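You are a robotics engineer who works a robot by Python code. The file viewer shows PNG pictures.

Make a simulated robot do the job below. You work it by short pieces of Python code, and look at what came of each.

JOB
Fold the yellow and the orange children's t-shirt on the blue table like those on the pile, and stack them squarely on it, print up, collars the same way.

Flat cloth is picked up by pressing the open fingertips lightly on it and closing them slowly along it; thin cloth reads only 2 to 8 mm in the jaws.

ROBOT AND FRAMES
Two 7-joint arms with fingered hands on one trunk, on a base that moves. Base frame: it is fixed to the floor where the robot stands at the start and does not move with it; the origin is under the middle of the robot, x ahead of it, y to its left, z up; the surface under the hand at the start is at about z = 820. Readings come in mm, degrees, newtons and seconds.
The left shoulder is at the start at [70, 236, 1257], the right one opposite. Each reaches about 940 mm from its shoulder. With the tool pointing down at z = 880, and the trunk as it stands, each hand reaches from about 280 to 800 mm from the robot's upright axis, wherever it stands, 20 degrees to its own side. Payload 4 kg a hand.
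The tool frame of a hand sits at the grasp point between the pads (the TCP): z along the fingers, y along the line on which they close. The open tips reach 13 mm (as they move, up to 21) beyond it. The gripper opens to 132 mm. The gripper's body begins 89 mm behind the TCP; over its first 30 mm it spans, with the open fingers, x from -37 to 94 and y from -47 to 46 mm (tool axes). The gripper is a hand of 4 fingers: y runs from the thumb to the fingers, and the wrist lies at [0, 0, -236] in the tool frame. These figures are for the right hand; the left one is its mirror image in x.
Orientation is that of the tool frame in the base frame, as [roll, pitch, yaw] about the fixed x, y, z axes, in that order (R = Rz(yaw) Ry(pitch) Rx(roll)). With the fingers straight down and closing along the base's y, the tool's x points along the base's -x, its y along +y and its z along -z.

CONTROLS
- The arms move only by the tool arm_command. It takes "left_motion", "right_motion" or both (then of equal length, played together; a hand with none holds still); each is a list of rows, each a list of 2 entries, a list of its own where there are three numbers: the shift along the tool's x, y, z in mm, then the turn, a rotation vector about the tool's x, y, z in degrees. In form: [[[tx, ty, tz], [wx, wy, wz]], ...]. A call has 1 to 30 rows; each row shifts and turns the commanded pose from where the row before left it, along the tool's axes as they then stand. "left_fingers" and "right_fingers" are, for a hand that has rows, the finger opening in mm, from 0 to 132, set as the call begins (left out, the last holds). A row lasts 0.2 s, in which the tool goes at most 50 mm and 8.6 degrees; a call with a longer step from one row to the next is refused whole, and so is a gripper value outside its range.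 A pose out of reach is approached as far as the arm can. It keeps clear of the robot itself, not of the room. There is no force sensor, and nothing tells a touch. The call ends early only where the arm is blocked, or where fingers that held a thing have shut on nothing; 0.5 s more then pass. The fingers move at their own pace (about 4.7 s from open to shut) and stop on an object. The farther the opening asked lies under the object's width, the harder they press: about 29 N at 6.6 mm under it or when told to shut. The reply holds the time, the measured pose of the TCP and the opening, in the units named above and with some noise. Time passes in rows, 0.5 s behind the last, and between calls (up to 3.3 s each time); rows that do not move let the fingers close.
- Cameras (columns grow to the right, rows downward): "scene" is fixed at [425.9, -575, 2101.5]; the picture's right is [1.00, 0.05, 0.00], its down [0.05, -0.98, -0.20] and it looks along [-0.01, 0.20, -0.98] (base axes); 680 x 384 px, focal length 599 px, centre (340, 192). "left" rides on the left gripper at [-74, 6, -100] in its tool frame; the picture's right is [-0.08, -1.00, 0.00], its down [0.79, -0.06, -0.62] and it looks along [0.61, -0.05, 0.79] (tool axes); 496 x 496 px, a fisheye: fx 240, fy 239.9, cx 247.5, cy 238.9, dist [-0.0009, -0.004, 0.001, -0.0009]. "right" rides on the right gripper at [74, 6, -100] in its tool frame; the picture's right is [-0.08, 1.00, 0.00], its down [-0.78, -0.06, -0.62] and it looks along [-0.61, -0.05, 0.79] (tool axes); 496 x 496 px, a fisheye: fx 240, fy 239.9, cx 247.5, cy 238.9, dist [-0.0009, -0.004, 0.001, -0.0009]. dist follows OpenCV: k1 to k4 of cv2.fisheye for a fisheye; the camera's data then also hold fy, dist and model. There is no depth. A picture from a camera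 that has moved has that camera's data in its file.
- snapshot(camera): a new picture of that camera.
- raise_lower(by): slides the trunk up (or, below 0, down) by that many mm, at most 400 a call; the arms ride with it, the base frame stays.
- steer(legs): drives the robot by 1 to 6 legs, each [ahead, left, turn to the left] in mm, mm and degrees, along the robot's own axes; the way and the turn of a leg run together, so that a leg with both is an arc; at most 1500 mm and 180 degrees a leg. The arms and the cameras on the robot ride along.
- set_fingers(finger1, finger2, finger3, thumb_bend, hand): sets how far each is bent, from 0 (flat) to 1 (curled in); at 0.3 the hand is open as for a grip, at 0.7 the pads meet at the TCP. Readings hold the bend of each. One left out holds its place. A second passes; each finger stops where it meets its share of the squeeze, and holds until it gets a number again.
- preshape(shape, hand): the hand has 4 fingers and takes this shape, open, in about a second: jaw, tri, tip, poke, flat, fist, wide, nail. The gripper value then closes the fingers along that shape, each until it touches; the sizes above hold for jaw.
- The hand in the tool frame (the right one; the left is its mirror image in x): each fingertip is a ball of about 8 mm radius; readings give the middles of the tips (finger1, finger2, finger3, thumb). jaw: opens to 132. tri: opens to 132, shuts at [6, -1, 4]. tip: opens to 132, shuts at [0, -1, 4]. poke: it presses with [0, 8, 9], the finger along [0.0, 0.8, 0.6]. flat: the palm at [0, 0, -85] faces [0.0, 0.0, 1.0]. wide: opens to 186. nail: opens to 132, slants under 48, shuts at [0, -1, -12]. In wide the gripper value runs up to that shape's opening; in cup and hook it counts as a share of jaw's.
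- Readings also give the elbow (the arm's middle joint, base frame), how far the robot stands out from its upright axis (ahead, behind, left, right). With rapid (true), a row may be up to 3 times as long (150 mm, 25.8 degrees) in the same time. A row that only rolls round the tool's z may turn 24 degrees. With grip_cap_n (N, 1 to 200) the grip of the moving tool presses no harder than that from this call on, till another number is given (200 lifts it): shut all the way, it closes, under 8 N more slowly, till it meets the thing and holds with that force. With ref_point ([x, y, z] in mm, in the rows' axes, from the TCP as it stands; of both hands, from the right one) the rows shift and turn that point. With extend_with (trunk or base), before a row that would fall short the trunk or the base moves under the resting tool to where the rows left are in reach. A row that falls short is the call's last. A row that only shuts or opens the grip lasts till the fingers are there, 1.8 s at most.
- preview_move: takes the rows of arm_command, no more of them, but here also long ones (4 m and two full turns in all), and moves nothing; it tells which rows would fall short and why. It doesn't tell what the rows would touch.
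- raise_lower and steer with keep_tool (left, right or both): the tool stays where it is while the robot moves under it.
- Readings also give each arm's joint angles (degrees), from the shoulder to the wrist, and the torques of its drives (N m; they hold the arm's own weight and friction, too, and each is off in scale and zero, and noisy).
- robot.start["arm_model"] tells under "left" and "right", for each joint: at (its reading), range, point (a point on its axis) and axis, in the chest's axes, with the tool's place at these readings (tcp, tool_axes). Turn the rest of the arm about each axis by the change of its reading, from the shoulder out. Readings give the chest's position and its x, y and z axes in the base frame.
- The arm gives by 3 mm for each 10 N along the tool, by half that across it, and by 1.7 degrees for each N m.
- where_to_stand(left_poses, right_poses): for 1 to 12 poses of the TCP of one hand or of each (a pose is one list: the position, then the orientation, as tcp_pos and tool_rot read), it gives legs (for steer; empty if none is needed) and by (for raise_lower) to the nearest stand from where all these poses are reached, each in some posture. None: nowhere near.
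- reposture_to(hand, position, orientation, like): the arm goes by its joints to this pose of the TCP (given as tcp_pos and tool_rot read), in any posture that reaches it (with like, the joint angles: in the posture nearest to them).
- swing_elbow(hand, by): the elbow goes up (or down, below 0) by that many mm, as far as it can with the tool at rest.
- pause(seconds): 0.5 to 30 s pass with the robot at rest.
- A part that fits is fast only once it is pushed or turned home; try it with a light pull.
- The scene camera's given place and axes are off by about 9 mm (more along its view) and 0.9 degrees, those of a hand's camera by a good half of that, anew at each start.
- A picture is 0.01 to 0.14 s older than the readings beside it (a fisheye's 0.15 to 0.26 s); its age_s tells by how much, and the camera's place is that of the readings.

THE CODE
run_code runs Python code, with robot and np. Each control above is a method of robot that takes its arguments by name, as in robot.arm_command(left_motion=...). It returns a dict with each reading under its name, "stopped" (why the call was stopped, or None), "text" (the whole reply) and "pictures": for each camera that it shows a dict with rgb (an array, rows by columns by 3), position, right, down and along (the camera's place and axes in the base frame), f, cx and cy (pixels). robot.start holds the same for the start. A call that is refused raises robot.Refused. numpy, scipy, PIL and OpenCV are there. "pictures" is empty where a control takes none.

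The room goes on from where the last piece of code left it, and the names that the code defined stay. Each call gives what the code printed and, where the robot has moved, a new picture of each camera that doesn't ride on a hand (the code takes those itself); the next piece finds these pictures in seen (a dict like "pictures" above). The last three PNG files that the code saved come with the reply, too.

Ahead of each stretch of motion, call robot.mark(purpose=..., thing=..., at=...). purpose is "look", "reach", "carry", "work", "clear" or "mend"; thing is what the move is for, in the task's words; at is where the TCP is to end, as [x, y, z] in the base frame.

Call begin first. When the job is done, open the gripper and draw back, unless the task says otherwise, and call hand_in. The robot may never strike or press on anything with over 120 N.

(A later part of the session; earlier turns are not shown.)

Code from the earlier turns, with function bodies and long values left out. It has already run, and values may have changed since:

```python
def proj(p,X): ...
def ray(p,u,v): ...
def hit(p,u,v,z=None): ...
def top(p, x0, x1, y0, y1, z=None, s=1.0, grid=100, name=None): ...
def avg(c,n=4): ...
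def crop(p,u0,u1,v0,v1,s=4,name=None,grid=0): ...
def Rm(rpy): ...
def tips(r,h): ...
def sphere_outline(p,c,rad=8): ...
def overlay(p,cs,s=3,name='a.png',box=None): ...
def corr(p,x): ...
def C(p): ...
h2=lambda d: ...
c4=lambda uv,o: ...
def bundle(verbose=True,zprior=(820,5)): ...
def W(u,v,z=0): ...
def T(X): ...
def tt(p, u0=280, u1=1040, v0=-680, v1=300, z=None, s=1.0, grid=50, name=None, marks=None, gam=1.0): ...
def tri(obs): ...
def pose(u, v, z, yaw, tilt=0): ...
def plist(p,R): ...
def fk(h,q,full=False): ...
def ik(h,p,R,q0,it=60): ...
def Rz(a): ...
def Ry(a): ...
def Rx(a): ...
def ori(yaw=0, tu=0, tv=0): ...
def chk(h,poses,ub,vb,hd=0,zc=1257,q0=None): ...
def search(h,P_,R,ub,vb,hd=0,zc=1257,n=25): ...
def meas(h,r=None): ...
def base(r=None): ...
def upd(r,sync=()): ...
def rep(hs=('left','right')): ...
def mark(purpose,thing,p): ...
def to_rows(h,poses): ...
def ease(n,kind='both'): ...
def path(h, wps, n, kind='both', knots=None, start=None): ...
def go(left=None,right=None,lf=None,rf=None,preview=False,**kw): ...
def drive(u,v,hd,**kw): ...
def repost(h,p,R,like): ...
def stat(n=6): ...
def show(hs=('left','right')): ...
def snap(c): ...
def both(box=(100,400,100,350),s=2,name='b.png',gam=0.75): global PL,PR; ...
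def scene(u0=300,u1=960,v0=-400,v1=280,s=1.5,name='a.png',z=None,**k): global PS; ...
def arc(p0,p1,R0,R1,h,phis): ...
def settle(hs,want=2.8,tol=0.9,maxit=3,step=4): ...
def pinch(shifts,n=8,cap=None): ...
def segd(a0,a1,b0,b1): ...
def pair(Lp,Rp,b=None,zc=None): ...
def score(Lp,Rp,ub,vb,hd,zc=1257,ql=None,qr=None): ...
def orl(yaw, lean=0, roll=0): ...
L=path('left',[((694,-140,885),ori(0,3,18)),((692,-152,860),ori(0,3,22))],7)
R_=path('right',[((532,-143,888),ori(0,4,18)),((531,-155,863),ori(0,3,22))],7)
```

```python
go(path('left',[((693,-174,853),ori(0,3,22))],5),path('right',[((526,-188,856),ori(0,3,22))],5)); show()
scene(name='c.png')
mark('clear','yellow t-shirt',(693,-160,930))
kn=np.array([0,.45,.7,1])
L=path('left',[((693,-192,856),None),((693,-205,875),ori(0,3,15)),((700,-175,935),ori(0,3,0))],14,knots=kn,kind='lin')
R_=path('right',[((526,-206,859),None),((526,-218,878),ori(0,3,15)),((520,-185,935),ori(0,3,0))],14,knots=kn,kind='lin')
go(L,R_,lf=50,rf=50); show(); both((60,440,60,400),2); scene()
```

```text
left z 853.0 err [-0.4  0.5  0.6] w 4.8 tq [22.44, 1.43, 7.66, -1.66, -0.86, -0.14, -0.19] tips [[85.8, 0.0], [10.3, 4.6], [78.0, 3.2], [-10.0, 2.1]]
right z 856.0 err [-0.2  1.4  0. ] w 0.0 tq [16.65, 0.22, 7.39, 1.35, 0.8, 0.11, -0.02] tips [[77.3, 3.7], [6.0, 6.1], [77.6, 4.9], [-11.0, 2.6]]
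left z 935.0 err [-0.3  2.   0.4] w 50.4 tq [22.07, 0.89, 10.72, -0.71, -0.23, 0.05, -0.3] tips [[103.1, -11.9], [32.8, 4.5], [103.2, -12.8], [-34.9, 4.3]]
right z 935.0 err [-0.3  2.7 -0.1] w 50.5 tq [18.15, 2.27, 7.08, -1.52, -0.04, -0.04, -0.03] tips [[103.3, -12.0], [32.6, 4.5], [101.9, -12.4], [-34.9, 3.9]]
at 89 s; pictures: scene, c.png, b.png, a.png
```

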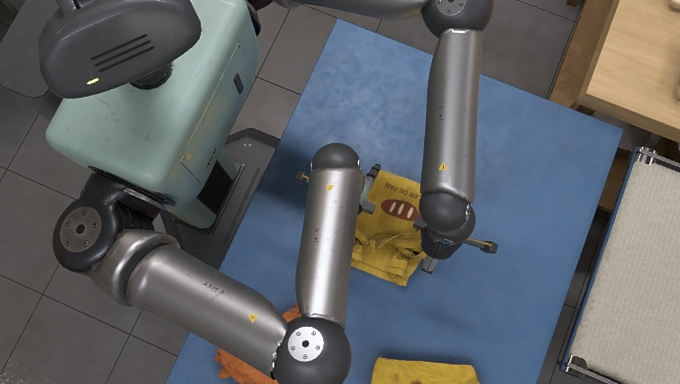

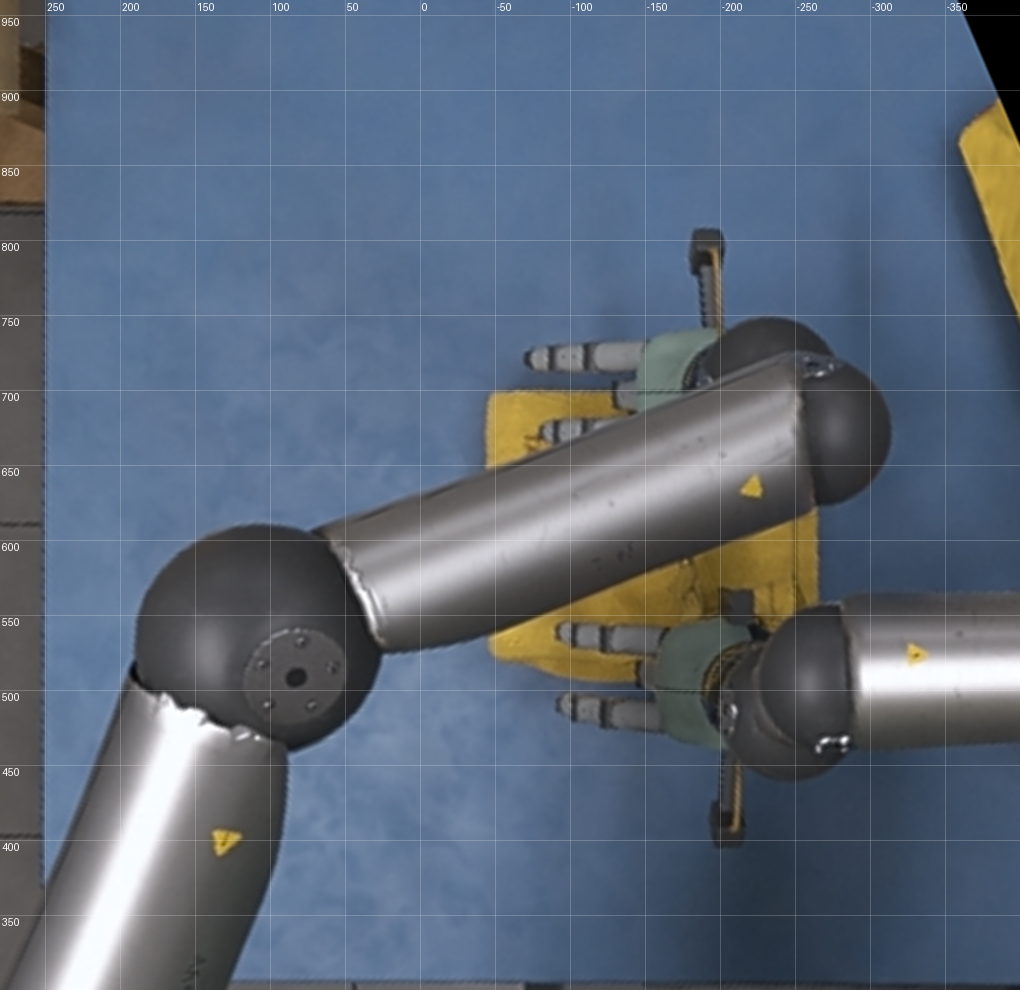

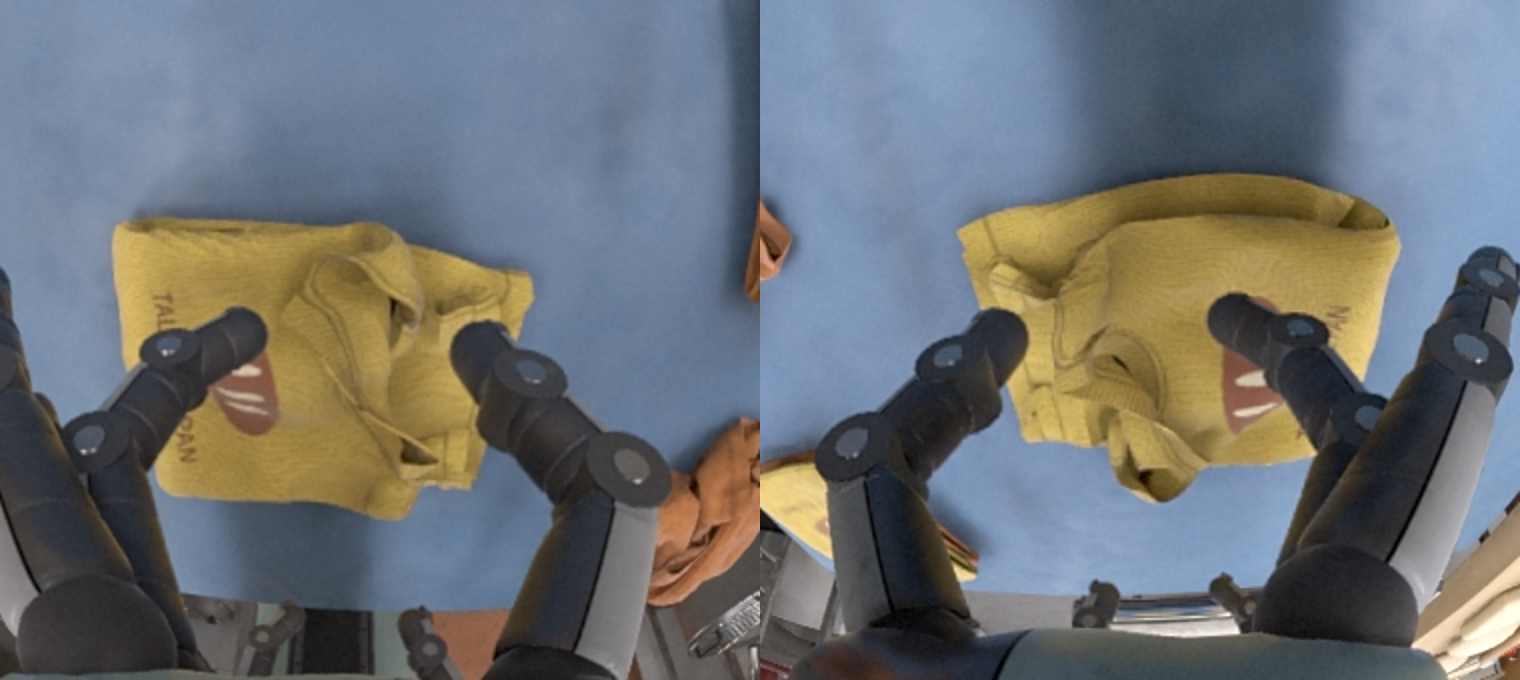

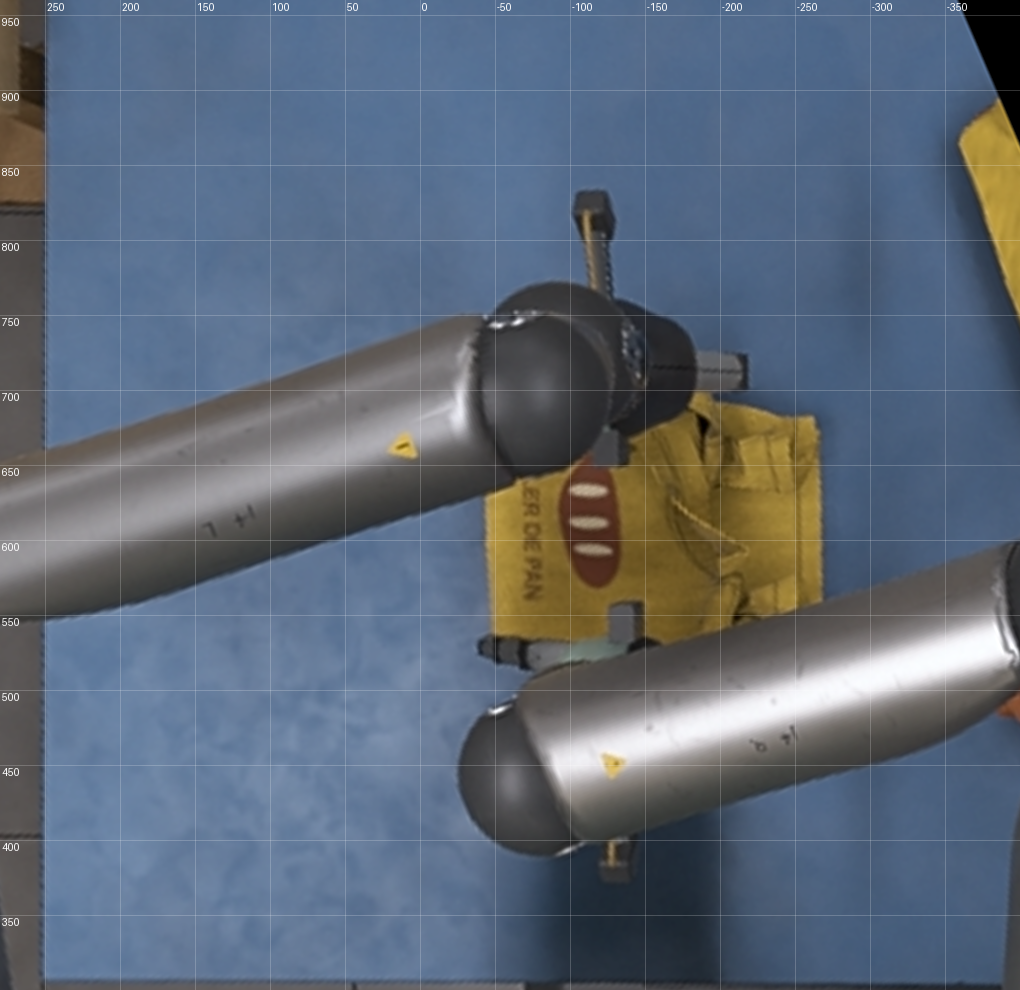

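```python
PL=avg('left',4); PR=avg('right',4); PS=avg('scene',4)
def gcrop(p,box,s,name,grid=10,gam=0.8):
    q=dict(p); q['rgb']=(255*(p['rgb']/255)**gam).astype(np.uint8); return crop(q,*box,s,name,grid)
gcrop(PL,(170,340,155,330),6,'a.png'); gcrop(PR,(150,320,150,320),6,'b.png'); gcrop(PS,(345,435,205,295),11,'c.png')
```

```text
at 89 s; pictures: a.png, b.png, c.png
```

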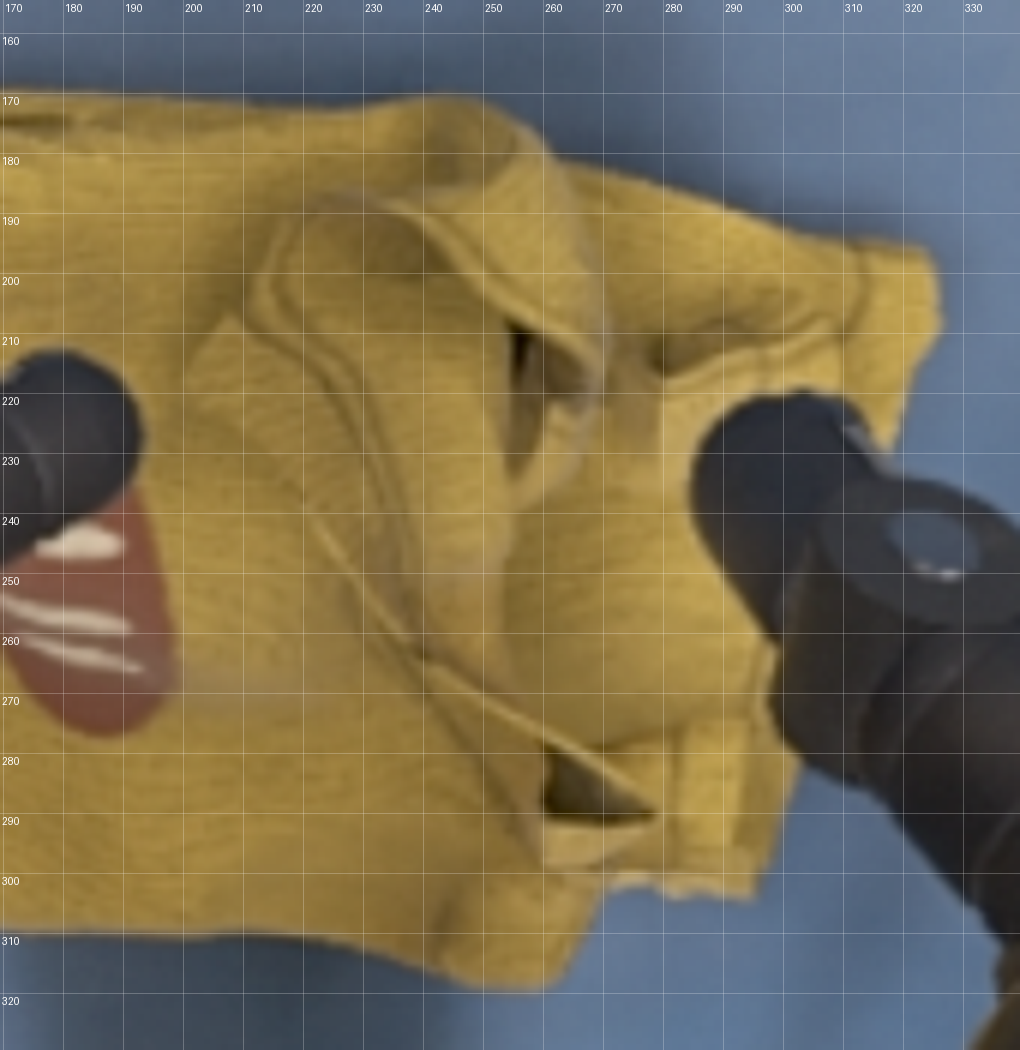

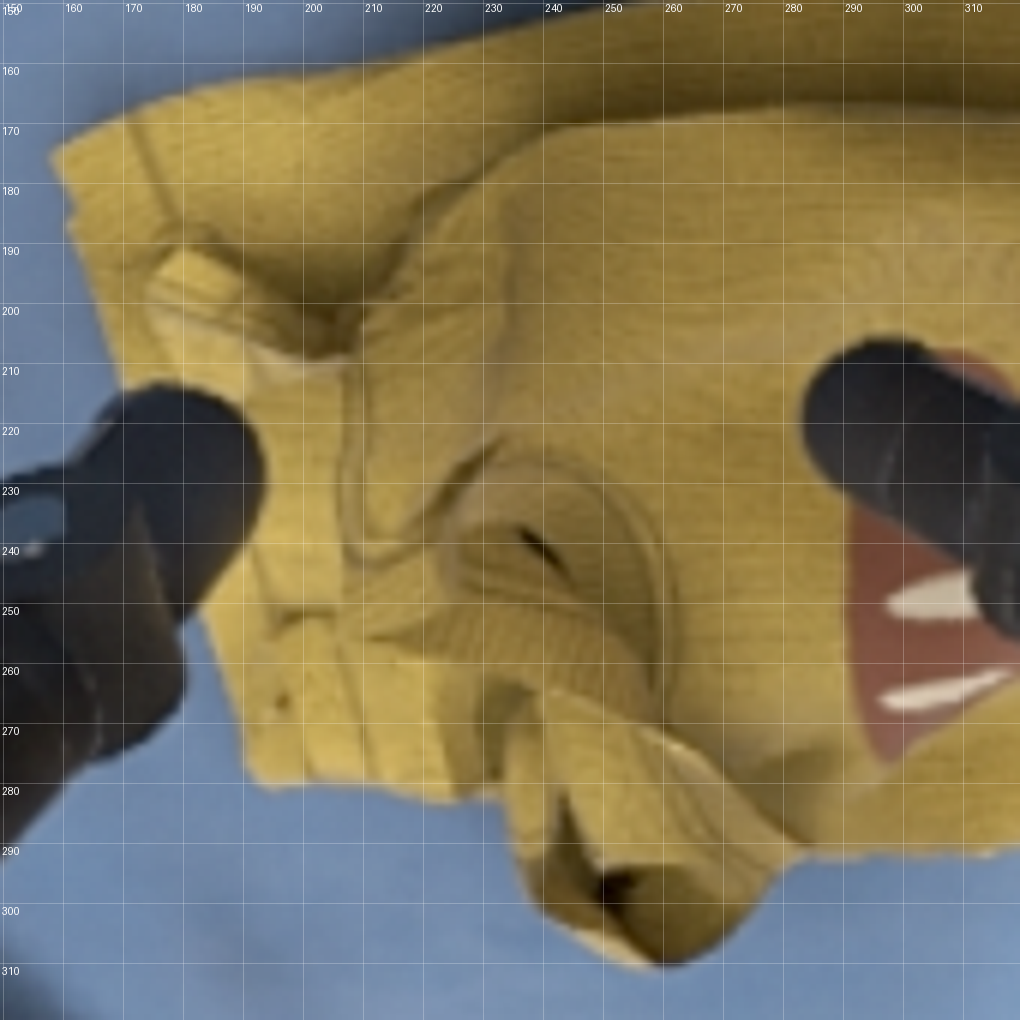

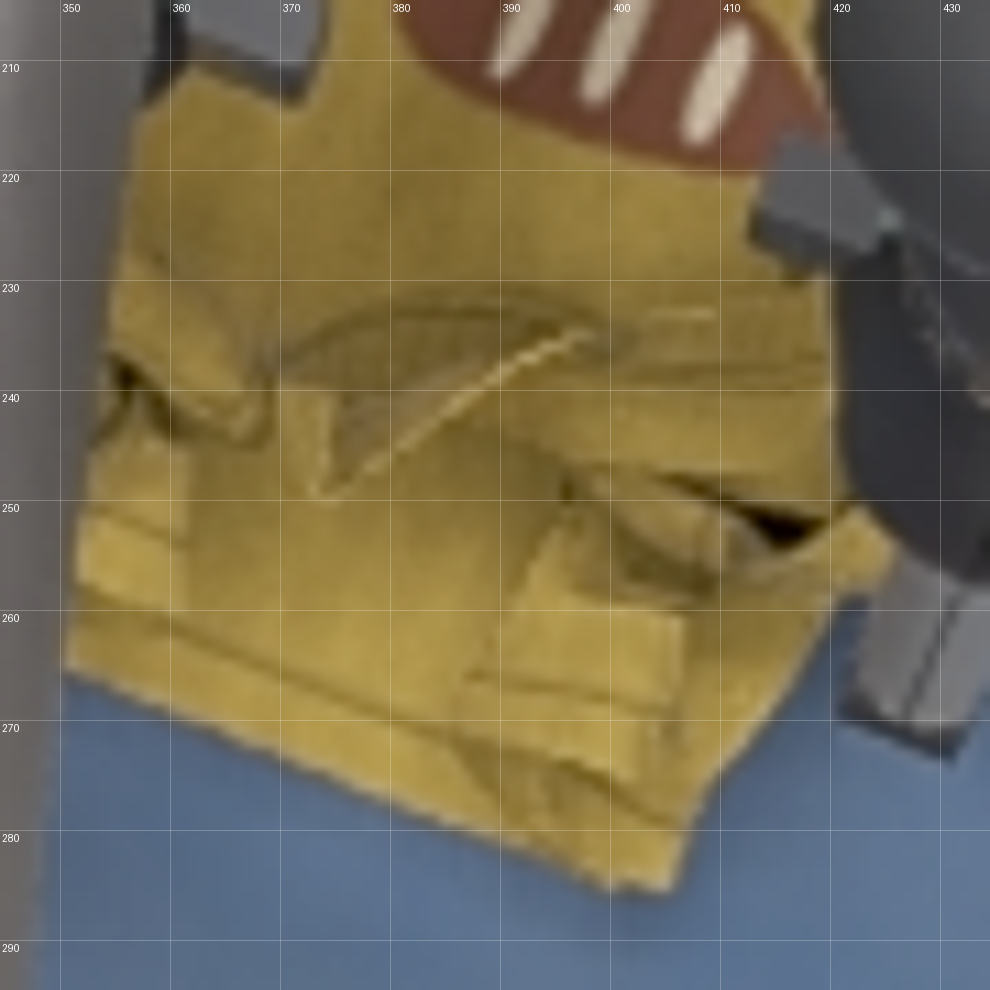

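```python
def t3(name,**o):
    X,e=tri([({'l':PL,'r':PR,'s':PS}[k],uv) for k,uv in o.items()]); print(name,T(X).round(0),e); return T(X)
t3('near collar tip',l=(279,290),r=(206,255),s=(373.5,250))
t3('near collar base',l=(259,299),r=(210,243),s=(366,244))
t3('far collar tip',l=(207.5,207),r=(284,291))
t3('far collar base',l=(213,205),r=(276,296))
t3('far corner',l=(226,187),r=(262,310))
t3('far flap edge',l=(268,214),r=(238,299))
t3('print near end',l=(187,277),s=(378,203))
t3('hem far',l=(323,196),r=(193,280),s=(405,285))
t3('near shoulder',l=(262,318),r=(233,174))
t3('collar mid',l=(240,264),r=(254,253),s=(396,235))
# epipolar help: heights along the left camera's rays, drawn in the right picture
def epi(p,uv,q,zs=(830,840,850,860,870,880)):
    return [(z,proj(C(q),hit(C(p),*uv,z=z)).round(0).tolist(),T(hit(C(p),*uv,z=z))[:2].round(0).tolist()) for z in zs]
print(epi(PL,(207.5,207),PR)); print(epi(PL,(226,187),PR)); print(epi(PL,(240,264),PR))
```

```text
near collar tip [ 594. -223.  873.] [1.8, 2.0, 3.1]
near collar base [ 577. -212.  872.] [10.0, 4.8, 8.0]
far collar tip [ 677. -146.  861.] [2.2, 2.2]
far collar base [ 682. -153.  865.] [0.4, 0.4]
far corner [ 701. -167.  872.] [4.2, 4.2]
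far flap edge [ 679. -199.  868.] [0.8, 0.8]
print near end [ 563. -119.  828.] [2.1, 2.1]
hem far [ 683. -260.  830.] [3.7, 2.8, 1.7]
near shoulder [ 525. -201.  856.] [12.5, 12.5]
collar mid [ 619. -177.  857.] [4.2, 3.9, 5.6]
[(830, [282.0, 264.0], [662.0, -144.0]), (840, [281.0, 273.0], [667.0, -145.0]), (850, [281.0, 282.0], [672.0, -146.0]), (860, [280.0, 291.0], [677.0, -148.0]), (870, [280.0, 300.0], [682.0, -149.0]), (880, [280.0, 309.0], [688.0, -150.0])]
[(830, [268.0, 276.0], [684.0, -161.0]), (840, [268.0, 284.0], [688.0, -161.0]), (850, [268.0, 292.0], [692.0, -162.0]), (860, [269.0, 300.0], [696.0, -162.0]), (870, [269.0, 308.0], [701.0, -163.0]), (880, [269.0, 317.0], [705.0, -163.0])]
[(830, [248.0, 221.0], [591.0, -181.0]), (840, [249.0, 233.0], [600.0, -180.0]), (850, [250.0, 245.0], [608.0, -180.0]), (860, [251.0, 258.0], [617.0, -179.0]), (870, [253.0, 270.0], [625.0, -179.0]), (880, [254.0, 283.0], [634.0, -178.0])]
at 89 s; pictures: none, as the robot has not moved
```

```python
zs=(835,845,855,865,875)
for uv in [(262,318),(266,310),(270,301),(259,299),(245,318),(200,310)]:
    print(uv,epi(PL,uv,PR,zs)); print('    scene',[e[1] for e in epi(PL,uv,PS,zs)])
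for n,l,r in [('stripe far',(190,245),None),('stripe mid',(191,259),(295,266)),('stripe near',(193,266),(297,250))]:
    if r: t3(n,l=l,r=r)
t3('stripe near s',r=(297,250),s=(390,211)); t3('stripe mid s',r=(295,266),s=(398,214)); t3('stripe far s',l=(190,245),s=(407.5,217.5))
```

```text
(262, 318) [(835, [196.0, 139.0], [496.0, -218.0]), (845, [199.0, 157.0], [510.0, -216.0]), (855, [203.0, 176.0], [523.0, -214.0]), (865, [206.0, 195.0], [536.0, -211.0]), (875, [210.0, 215.0], [550.0, -209.0])]
    scene [[332.0, 232.0], [338.0, 232.0], [344.0, 233.0], [351.0, 234.0], [357.0, 235.0]]
(266, 310) [(835, [196.0, 159.0], [515.0, -221.0]), (845, [200.0, 176.0], [527.0, -219.0]), (855, [203.0, 193.0], [540.0, -216.0]), (865, [207.0, 211.0], [552.0, -214.0]), (875, [210.0, 230.0], [565.0, -212.0])]
    scene [[340.0, 236.0], [345.0, 237.0], [351.0, 237.0], [357.0, 238.0], [363.0, 238.0]]
(270, 301) [(835, [197.0, 178.0], [534.0, -224.0]), (845, [201.0, 194.0], [546.0, -221.0]), (855, [204.0, 210.0], [557.0, -219.0]), (865, [207.0, 226.0], [569.0, -216.0]), (875, [211.0, 243.0], [580.0, -214.0])]
    scene [[347.0, 241.0], [353.0, 241.0], [359.0, 242.0], [364.0, 242.0], [370.0, 242.0]]
(259, 299) [(835, [213.0, 180.0], [537.0, -209.0]), (845, [216.0, 195.0], [549.0, -207.0]), (855, [219.0, 212.0], [560.0, -205.0]), (865, [222.0, 228.0], [572.0, -203.0]), (875, [225.0, 244.0], [583.0, -202.0])]
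    scene [[352.0, 235.0], [357.0, 236.0], [362.0, 236.0], [368.0, 237.0], [373.0, 237.0]]
(245, 318) [(835, [224.0, 135.0], [495.0, -194.0]), (845, [226.0, 153.0], [508.0, -193.0]), (855, [228.0, 172.0], [522.0, -192.0]), (865, [231.0, 192.0], [535.0, -191.0]), (875, [233.0, 212.0], [549.0, -190.0])]
    scene [[336.0, 221.0], [342.0, 222.0], [348.0, 223.0], [354.0, 225.0], [360.0, 226.0]]
(200, 310) [(835, [298.0, 143.0], [507.0, -131.0]), (845, [297.0, 161.0], [520.0, -133.0]), (855, [297.0, 180.0], [533.0, -135.0]), (865, [296.0, 199.0], [545.0, -137.0]), (875, [295.0, 218.0], [558.0, -139.0])]
    scene [[352.0, 197.0], [358.0, 199.0], [363.0, 201.0], [368.0, 203.0], [374.0, 206.0]]
stripe mid [ 626. -133.  868.] [0.9, 0.9]
stripe near [ 610. -132.  860.] [0.1, 0.1]
stripe near s [ 593. -137.  877.] [0.7, 0.7]
stripe mid s [ 611. -137.  881.] [0.1, 0.1]
stripe far s [ 632. -130.  855.] [0.8, 0.8]
at 89 s; pictures: none, as the robot has not moved
```

```python
mark('mend','yellow t-shirt',(696,-172,863))
L=path('left',[((697,-172,900),ori(0,0,3)),((696,-172,863),ori(0,0,3))],14)
R_=path('right',[((533,-238,890),ori(0,0,30)),((535,-232,865),ori(0,0,35)),((535,-198,864),ori(0,0,35))],14,knots=np.array([0,.55,.75,1]))
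go(L,R_,lf=66,rf=40); show(); both((110,390,110,350),3)
```

```text
left z 863.0 err [-0.2  1.8  0.2] w 65.5 tq [22.41, 0.36, 10.04, -0.46, -0.44, 0.05, -0.13] tips [[103.1, -11.9], [40.3, 5.6], [103.2, -12.8], [-43.1, 4.2]]
right z 864.0 err [-0.5  1.2  0.2] w 39.9 tq [15.61, 1.13, 7.11, 2.31, 1.26, 0.18, -0.13] tips [[102.1, -11.9], [28.4, 6.3], [103.7, -12.6], [-30.3, 4.2]]
at 92 s; pictures: scene, b.png
```

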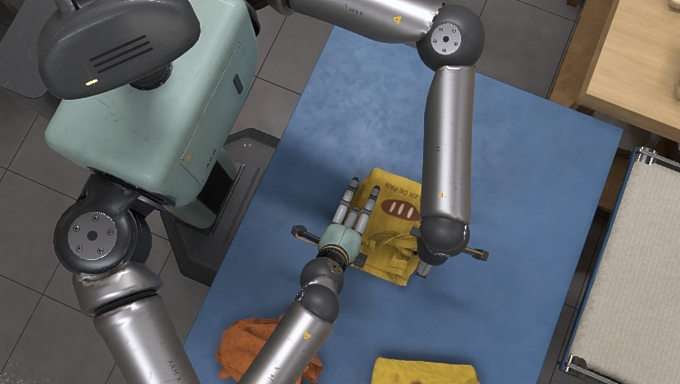

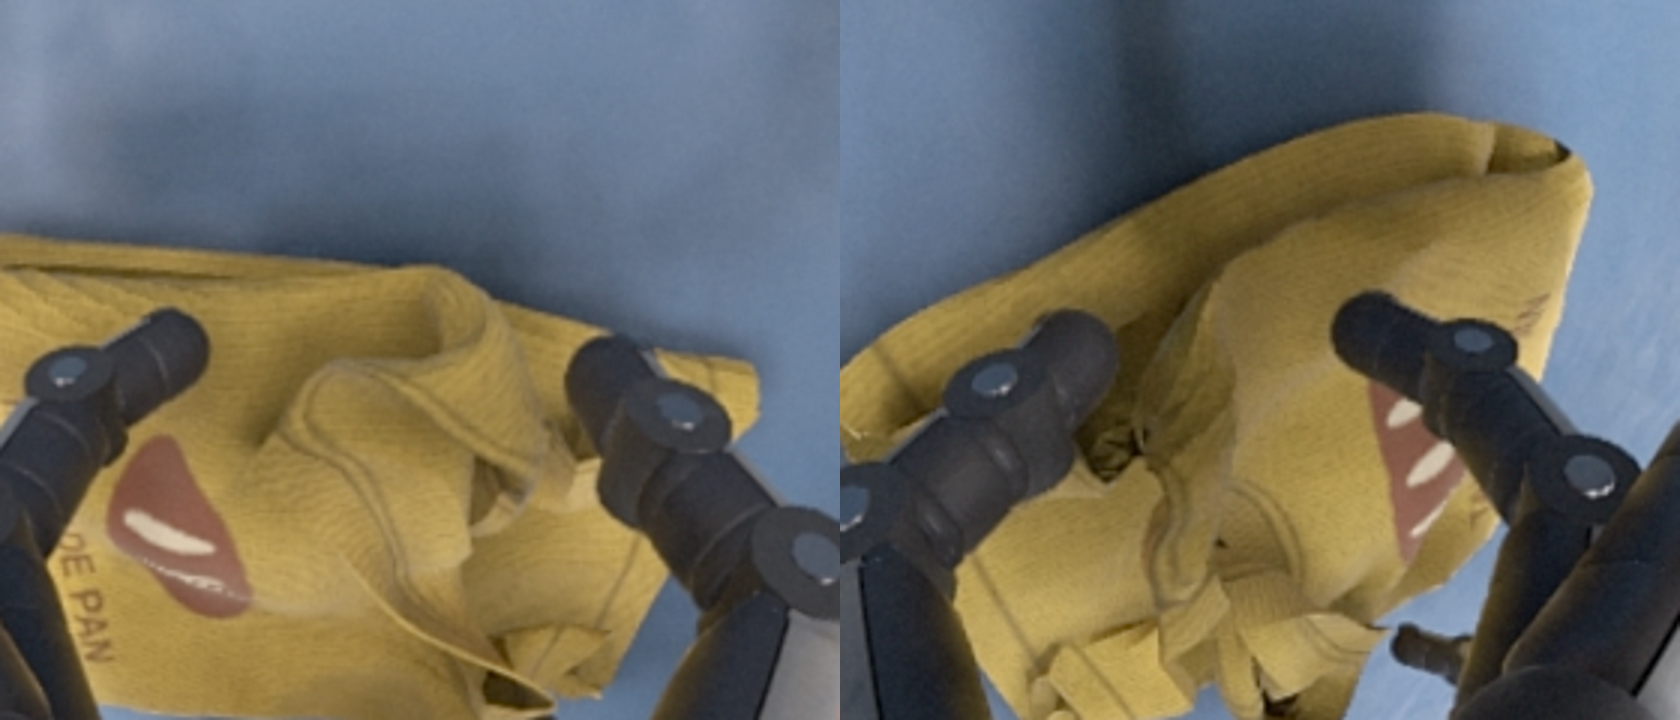

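```python
L=path('left',[((687,-174,861),None),((686,-194,864),None)],13,knots=np.array([0,.25,1]),kind='lin')
R_=path('right',[((546,-196,861),None),((547,-192,855),None)],13,knots=np.array([0,.25,1]),kind='lin')
go(L,R_,lf=0,rf=0); show(); both((110,390,110,350),3)
```

```text
left z 864.0 err [-0.   1.   0.7] w 0.0 tq [22.71, 1.08, 9.74, 0.26, -0.31, 0.22, -0.29] tips [[103.1, -11.9], [8.0, 6.4], [103.2, -12.8], [-10.8, 5.3]]
right z 855.0 err [-1.1  1.   0.7] w 0.0 tq [16.73, 0.54, 7.36, 2.21, 1.29, 0.18, -0.05] tips [[88.5, -1.2], [8.8, 7.1], [89.6, -2.4], [-8.4, 5.4]]
at 96 s; pictures: scene, b.png
```

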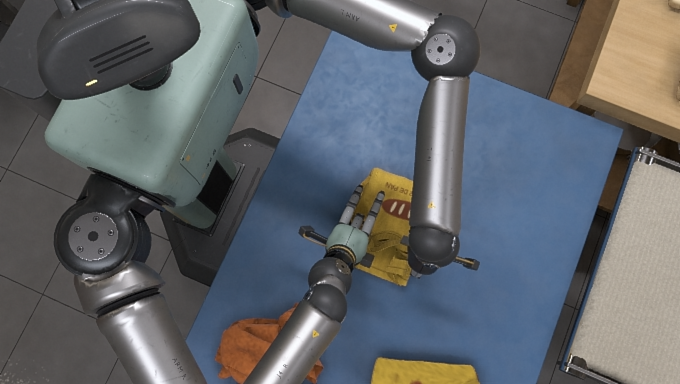

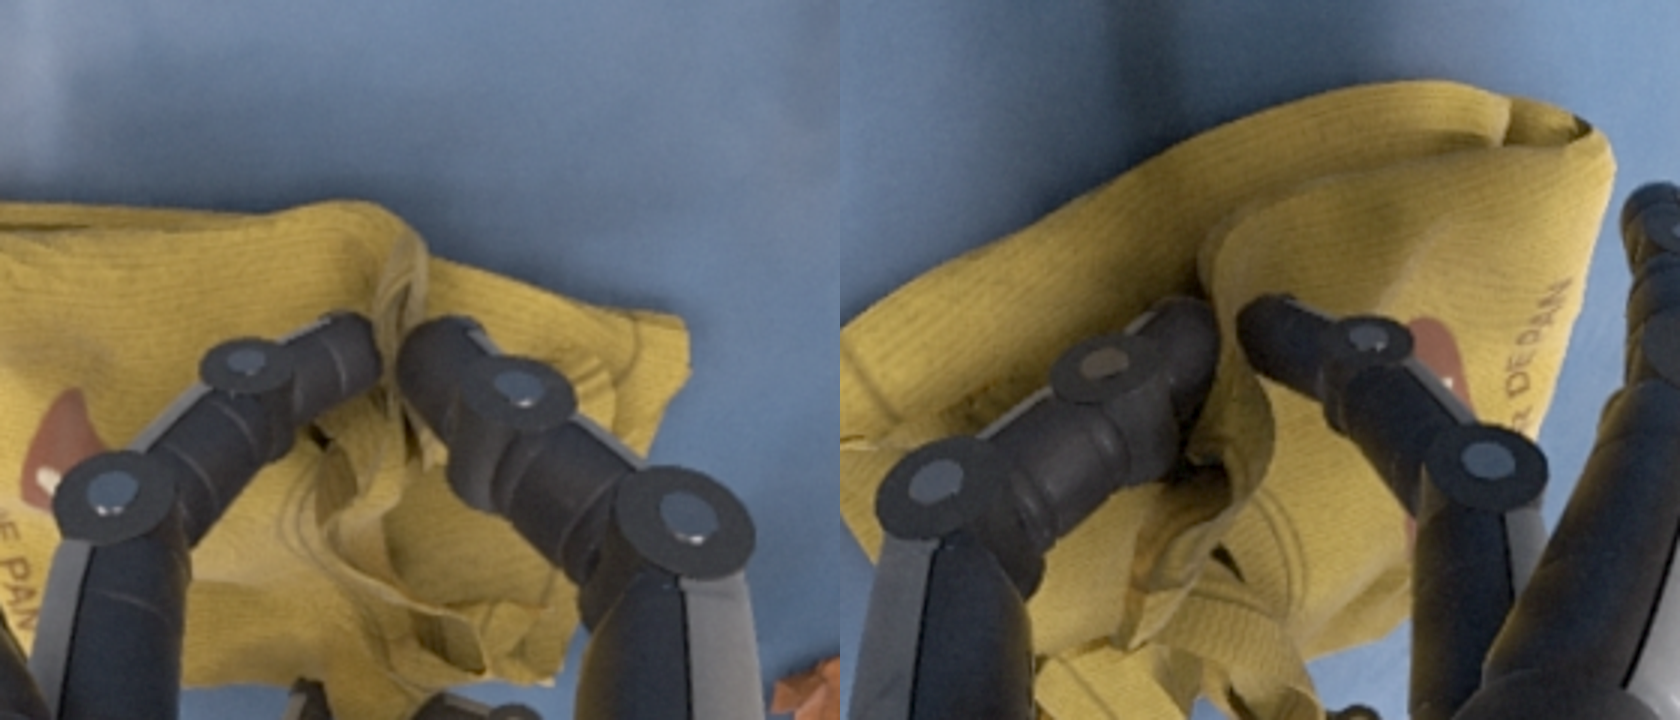

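```python
mark('mend','yellow t-shirt',(690,-243,860))
L=path('left',[((688,-172,915),ori(0,0,5)),((691,-107,982),ori(0,0,8))],10)
R_=path('right',[((545,-170,910),ori(0,0,28)),((541,-105,978),ori(0,0,18))],10)
go(L,R_); show(); both((60,440,60,400),2,'c.png')
```

```text
left z 982.0 err [-0.4  1.2  0.3] w 0.0 tq [21.34, 0.19, 8.93, -1.58, -0.42, 0.07, -0.2] tips [[78.3, 3.8], [8.0, 6.4], [77.8, 4.1], [-9.3, 3.5]]
right z 978.0 err [-0.1  2.   0.3] w 0.0 tq [18.11, 1.85, 7.96, -2.05, 0.76, -0.11, -0.12] tips [[78.4, 4.4], [8.7, 6.9], [85.9, 0.3], [-8.4, 5.4]]
at 100 s; pictures: scene, c.png
```

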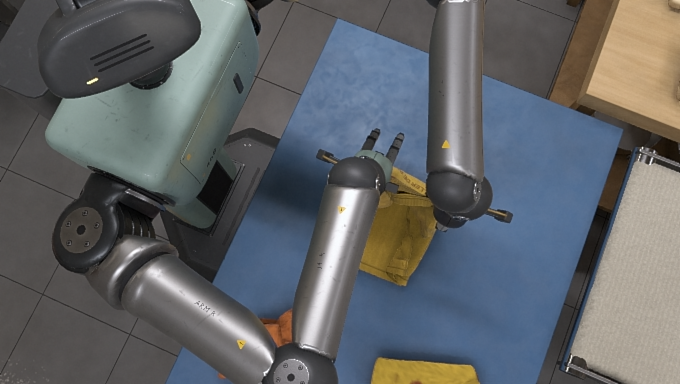

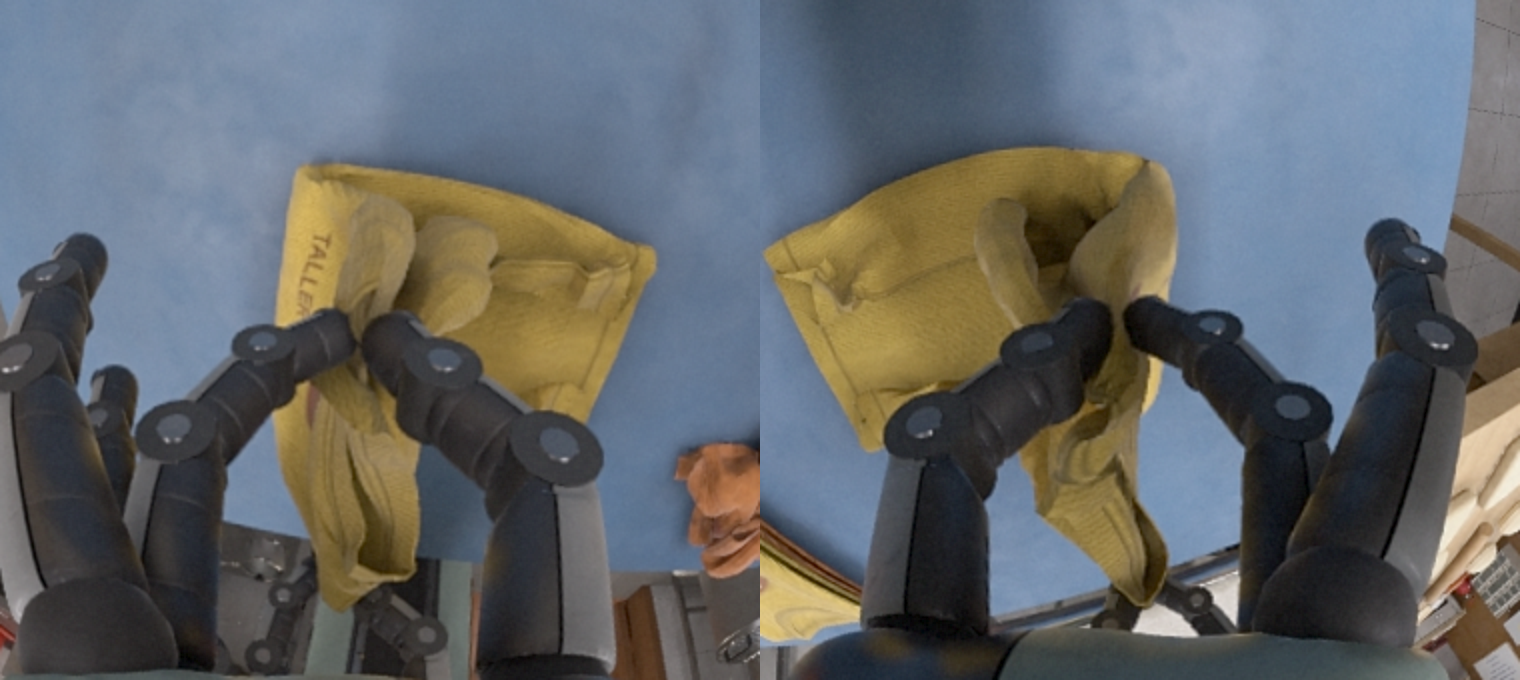

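```python
drive(162,-238,0); print(meas('left')[0],meas('right')[0],base())
L=path('left',[((692,-212,938),ori(0,3,15)),((692,-236,890),ori(0,5,20)),((692,-240,864),ori(0,5,24))],10)
R_=path('right',[((538,-210,934),ori(0,0,30)),((536,-234,888),ori(0,0,40)),((535,-238,861),ori(0,0,45))],10)
go(L,R_,preview=True)
go(L,R_); show(); both((60,440,60,400),2); scene()
```

```text
[ 690.99419321 -176.24890055  981.9       ] [ 541.26110031 -173.23876961  978.4       ] (np.float64(166.4284195161842), np.float64(-238.7065587229329), -0.1999999999999993)
every row is in reach
left fingertips at the last pose, as now bent (base frame): [[610.0, -406.0, 894.0], [568.0, -457.0, 861.0], [568.0, -389.0, 890.0], [562.0, -474.0, 856.0]]
right fingertips at the last pose, as now bent (base frame): [[416.0, -347.0, 913.0], [421.0, -400.0, 863.0], [460.0, -361.0, 922.0], [417.0, -412.0, 852.0]]
left z 864.0 err [0.8 1.5 0.3] w 0.0 tq [22.14, 2.23, 7.25, -1.6, -1.01, 0.03, -0.26] tips [[78.3, 3.8], [8.0, 6.4], [77.8, 4.1], [-9.3, 3.5]]
right z 861.0 err [0.  1.5 0.3] w 0.0 tq [16.05, 1.2, 7.22, 2.88, 1.39, 0.34, -0.08] tips [[78.4, 4.4], [9.0, 7.8], [85.9, 0.3], [-8.4, 3.8]]
at 108 s; pictures: scene, b.png, a.png
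```

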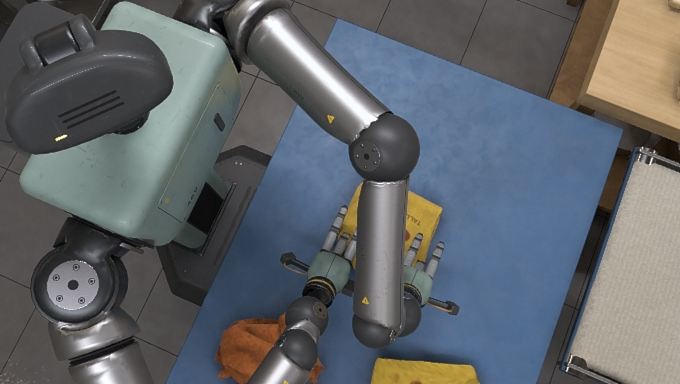

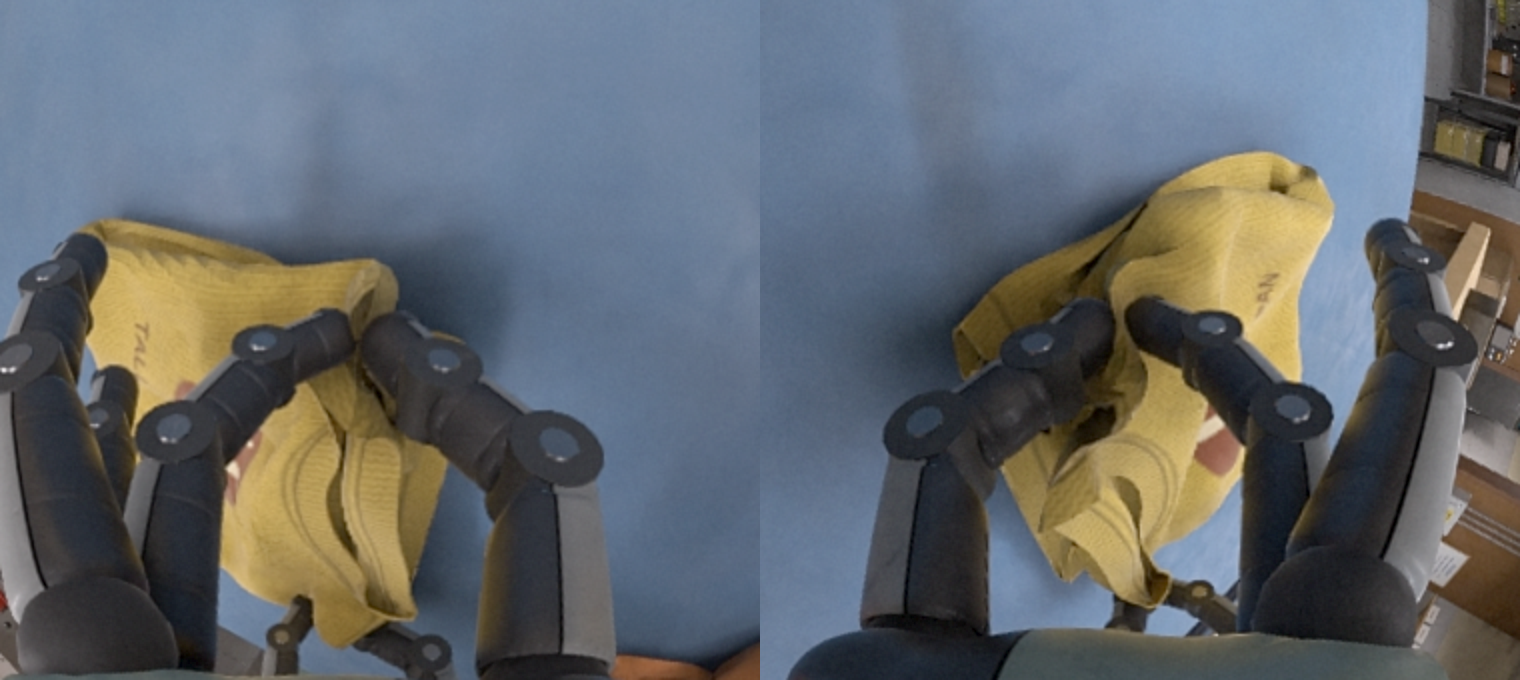

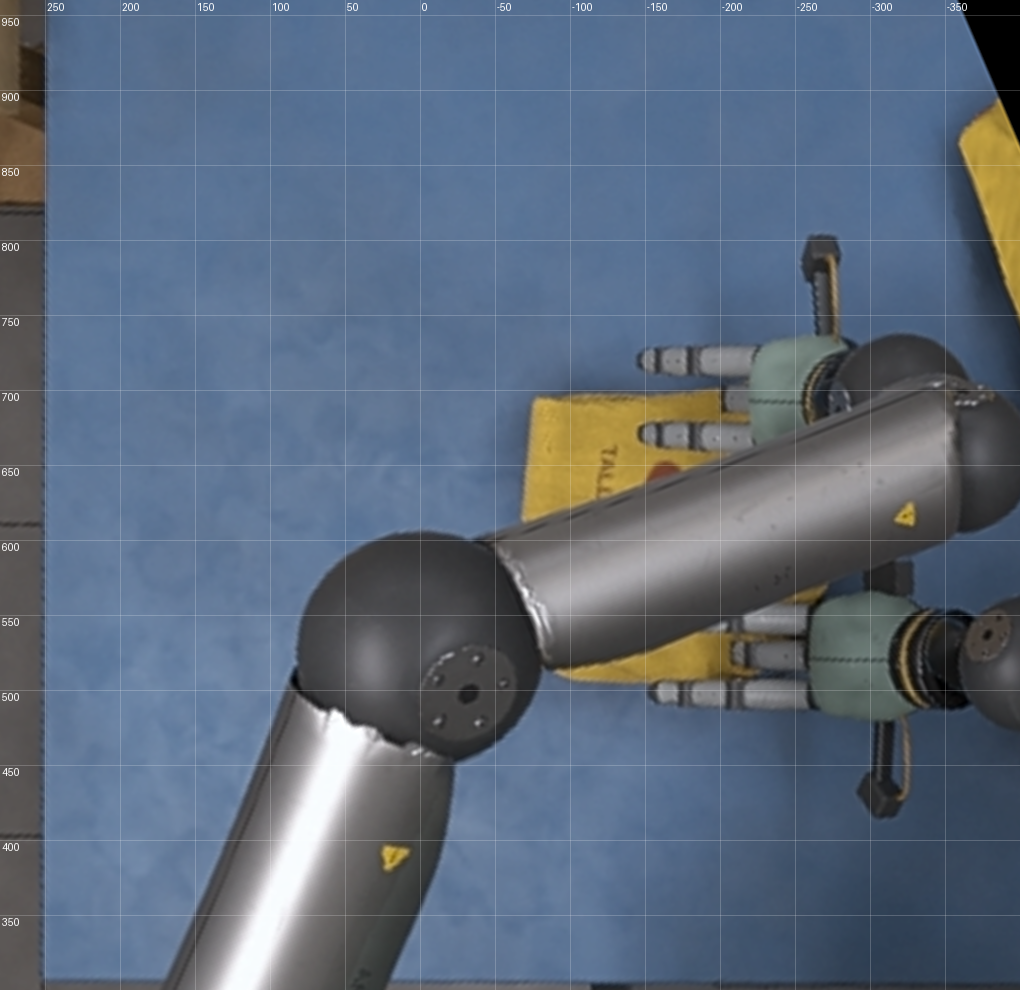

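```python
print(T(hit(C(PR),340,152,z=835)).round(0),T(hit(C(PR),156,224,z=826)).round(0))
go(path('left',[((692,-240,854),ori(0,5,26))],3),path('right',[((534,-244,853),ori(0,0,48))],3))
mark('clear','yellow t-shirt',(695,-230,945))
kn=np.array([0,.3,.55,.75,1])
L=path('left',[((692,-246,856),None),((692,-272,864),ori(0,5,22)),((694,-285,900),ori(0,5,10)),((700,-215,950),ori(0,3,0))],18,knots=kn,kind='lin')
R_=path('right',[((534,-250,858),None),((533,-282,866),ori(0,0,44)),((530,-292,905),ori(0,0,25)),((515,-215,950),ori(0,3,0))],18,knots=kn,kind='lin')
go(L,R_,preview=True)
go(L,R_,lf=50,rf=50); show(); both((60,440,60,400),2); scene()
```

```text
[541. -58. 835.] [ 529. -267.  826.]
every row is in reach
left fingertips at the last pose, as now bent (base frame): [[630.0, -381.0, 947.0], [584.0, -438.0, 943.0], [587.0, -365.0, 945.0], [577.0, -455.0, 946.0]]
right fingertips at the last pose, as now bent (base frame): [[413.0, -300.0, 944.0], [410.0, -373.0, 943.0], [459.0, -309.0, 951.0], [404.0, -388.0, 946.0]]
left z 950.0 err [-0.2  3.6  0. ] w 51.4 tq [21.07, 1.1, 10.79, -1.91, -0.1, 0.05, -0.23] tips [[101.7, -11.9], [33.0, 5.3], [101.5, -12.6], [-35.0, 3.1]]
right z 950.0 err [-0.4  3.5 -0.1] w 51.0 tq [16.78, 3.28, 7.05, -2.35, 0.07, -0.12, -0.11] tips [[101.8, -11.4], [33.4, 4.5], [102.3, -11.9], [-35.4, 5.1]]
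at 118 s; pictures: scene, b.png, a.png
```

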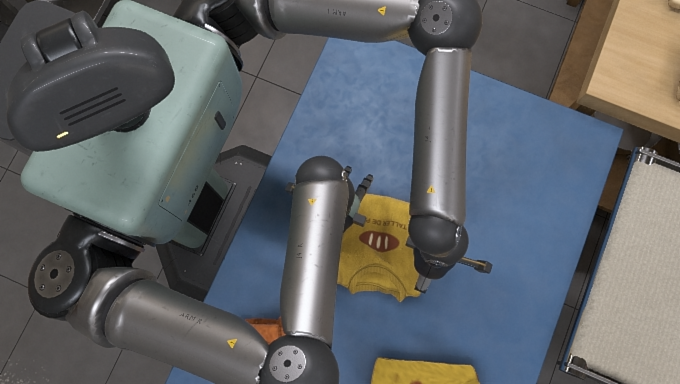

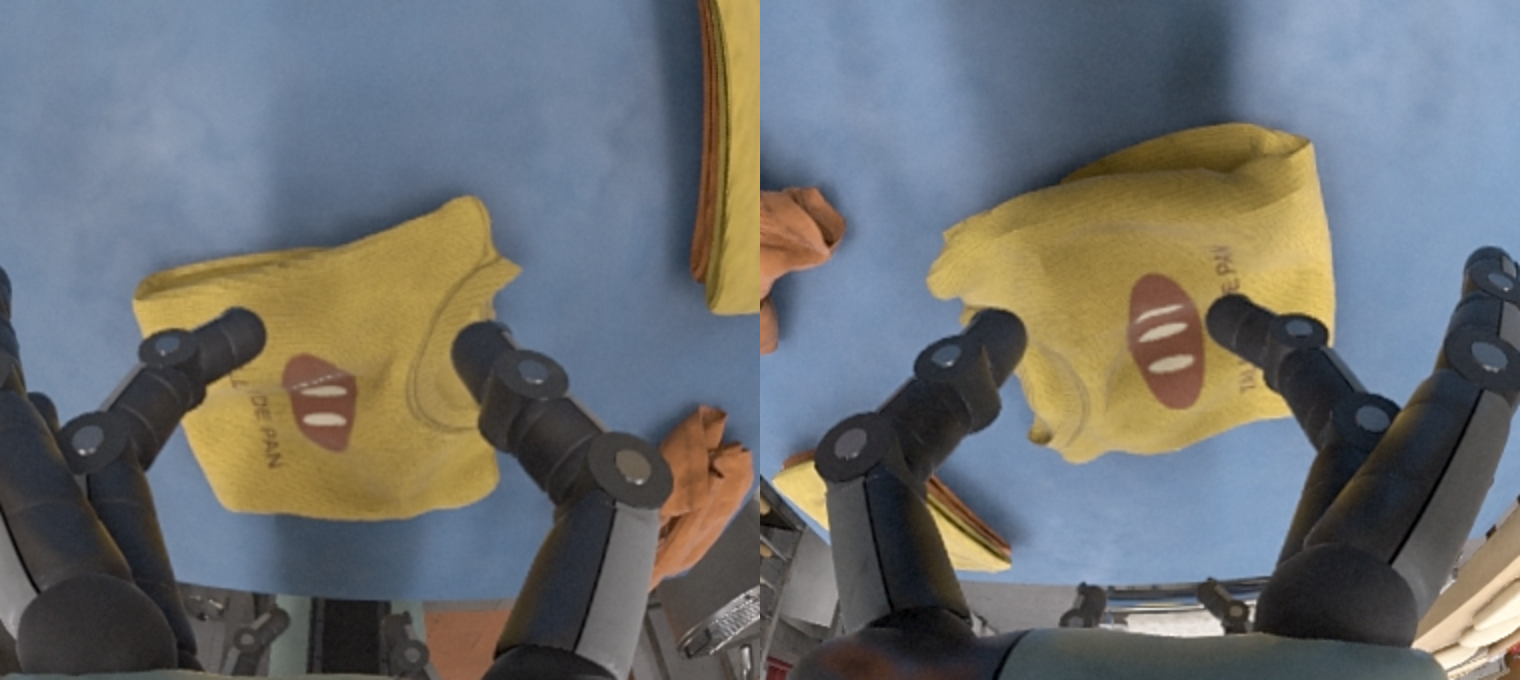

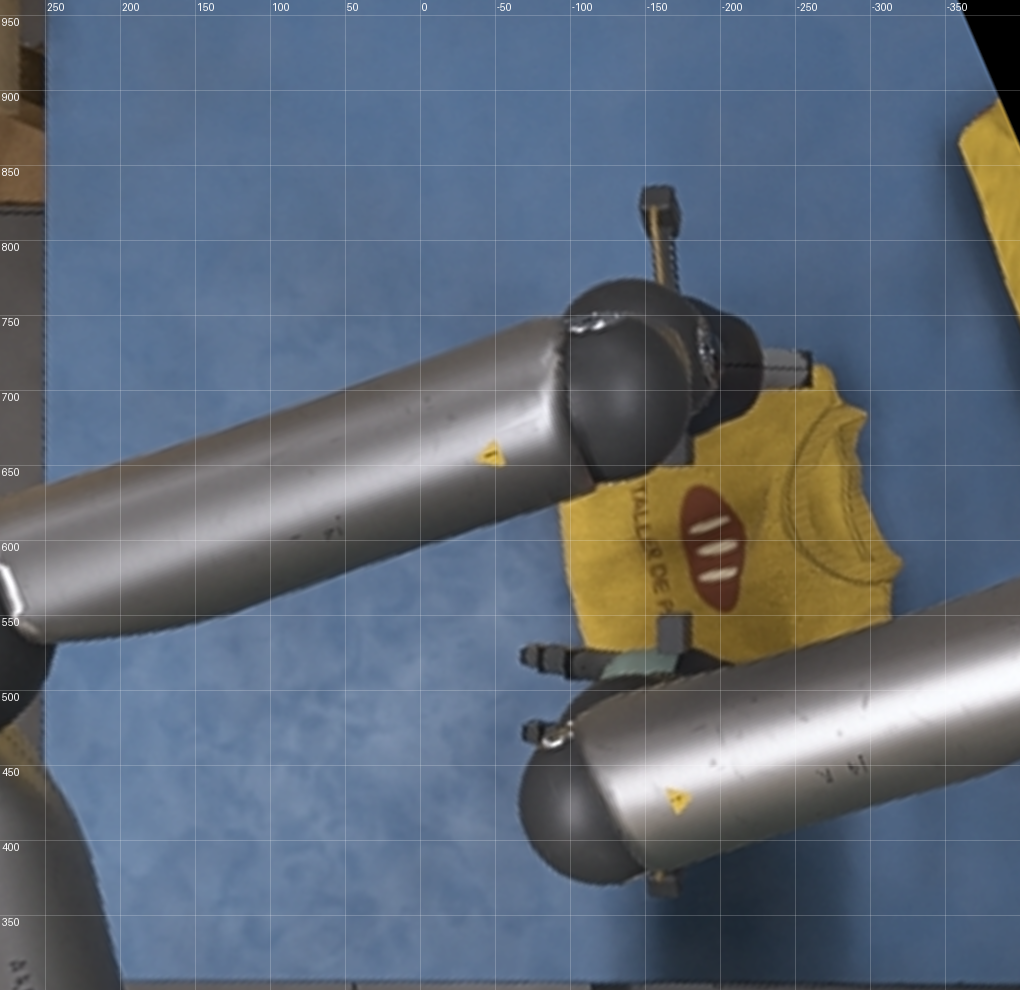

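```python
tt(PL,470,760,-350,-40,z=836,s=2.8,grid=20,name='a.png',gam=.85); tt(PR,470,760,-350,-40,z=836,s=2.8,grid=20,name='b.png',gam=.85)
f=lambda x,y,o=0:(60+(x-o)/2,60+y/2)
t3('stripe mid',l=f(320,392),r=f(1163,332,760),s=(379,240.5))
t3('far collar tip',l=f(521,269),r=f(1030,435,760),s=(402,301))
t3('far fold corner',l=f(135,295),r=f(1300,418,760))
t3('near fold corner',l=f(228,510),r=f(1312,143,760))
```

```text
stripe mid [ 597. -197.  840.] [1.1, 1.0, 1.7]
far collar tip [ 685. -295.  838.] [2.0, 1.3, 2.4]
far fold corner [ 664. -107.  856.] [5.0, 5.0]
near fold corner [ 490. -129.  850.] [2.2, 2.2]
at 118 s; pictures: a.png, b.png
```

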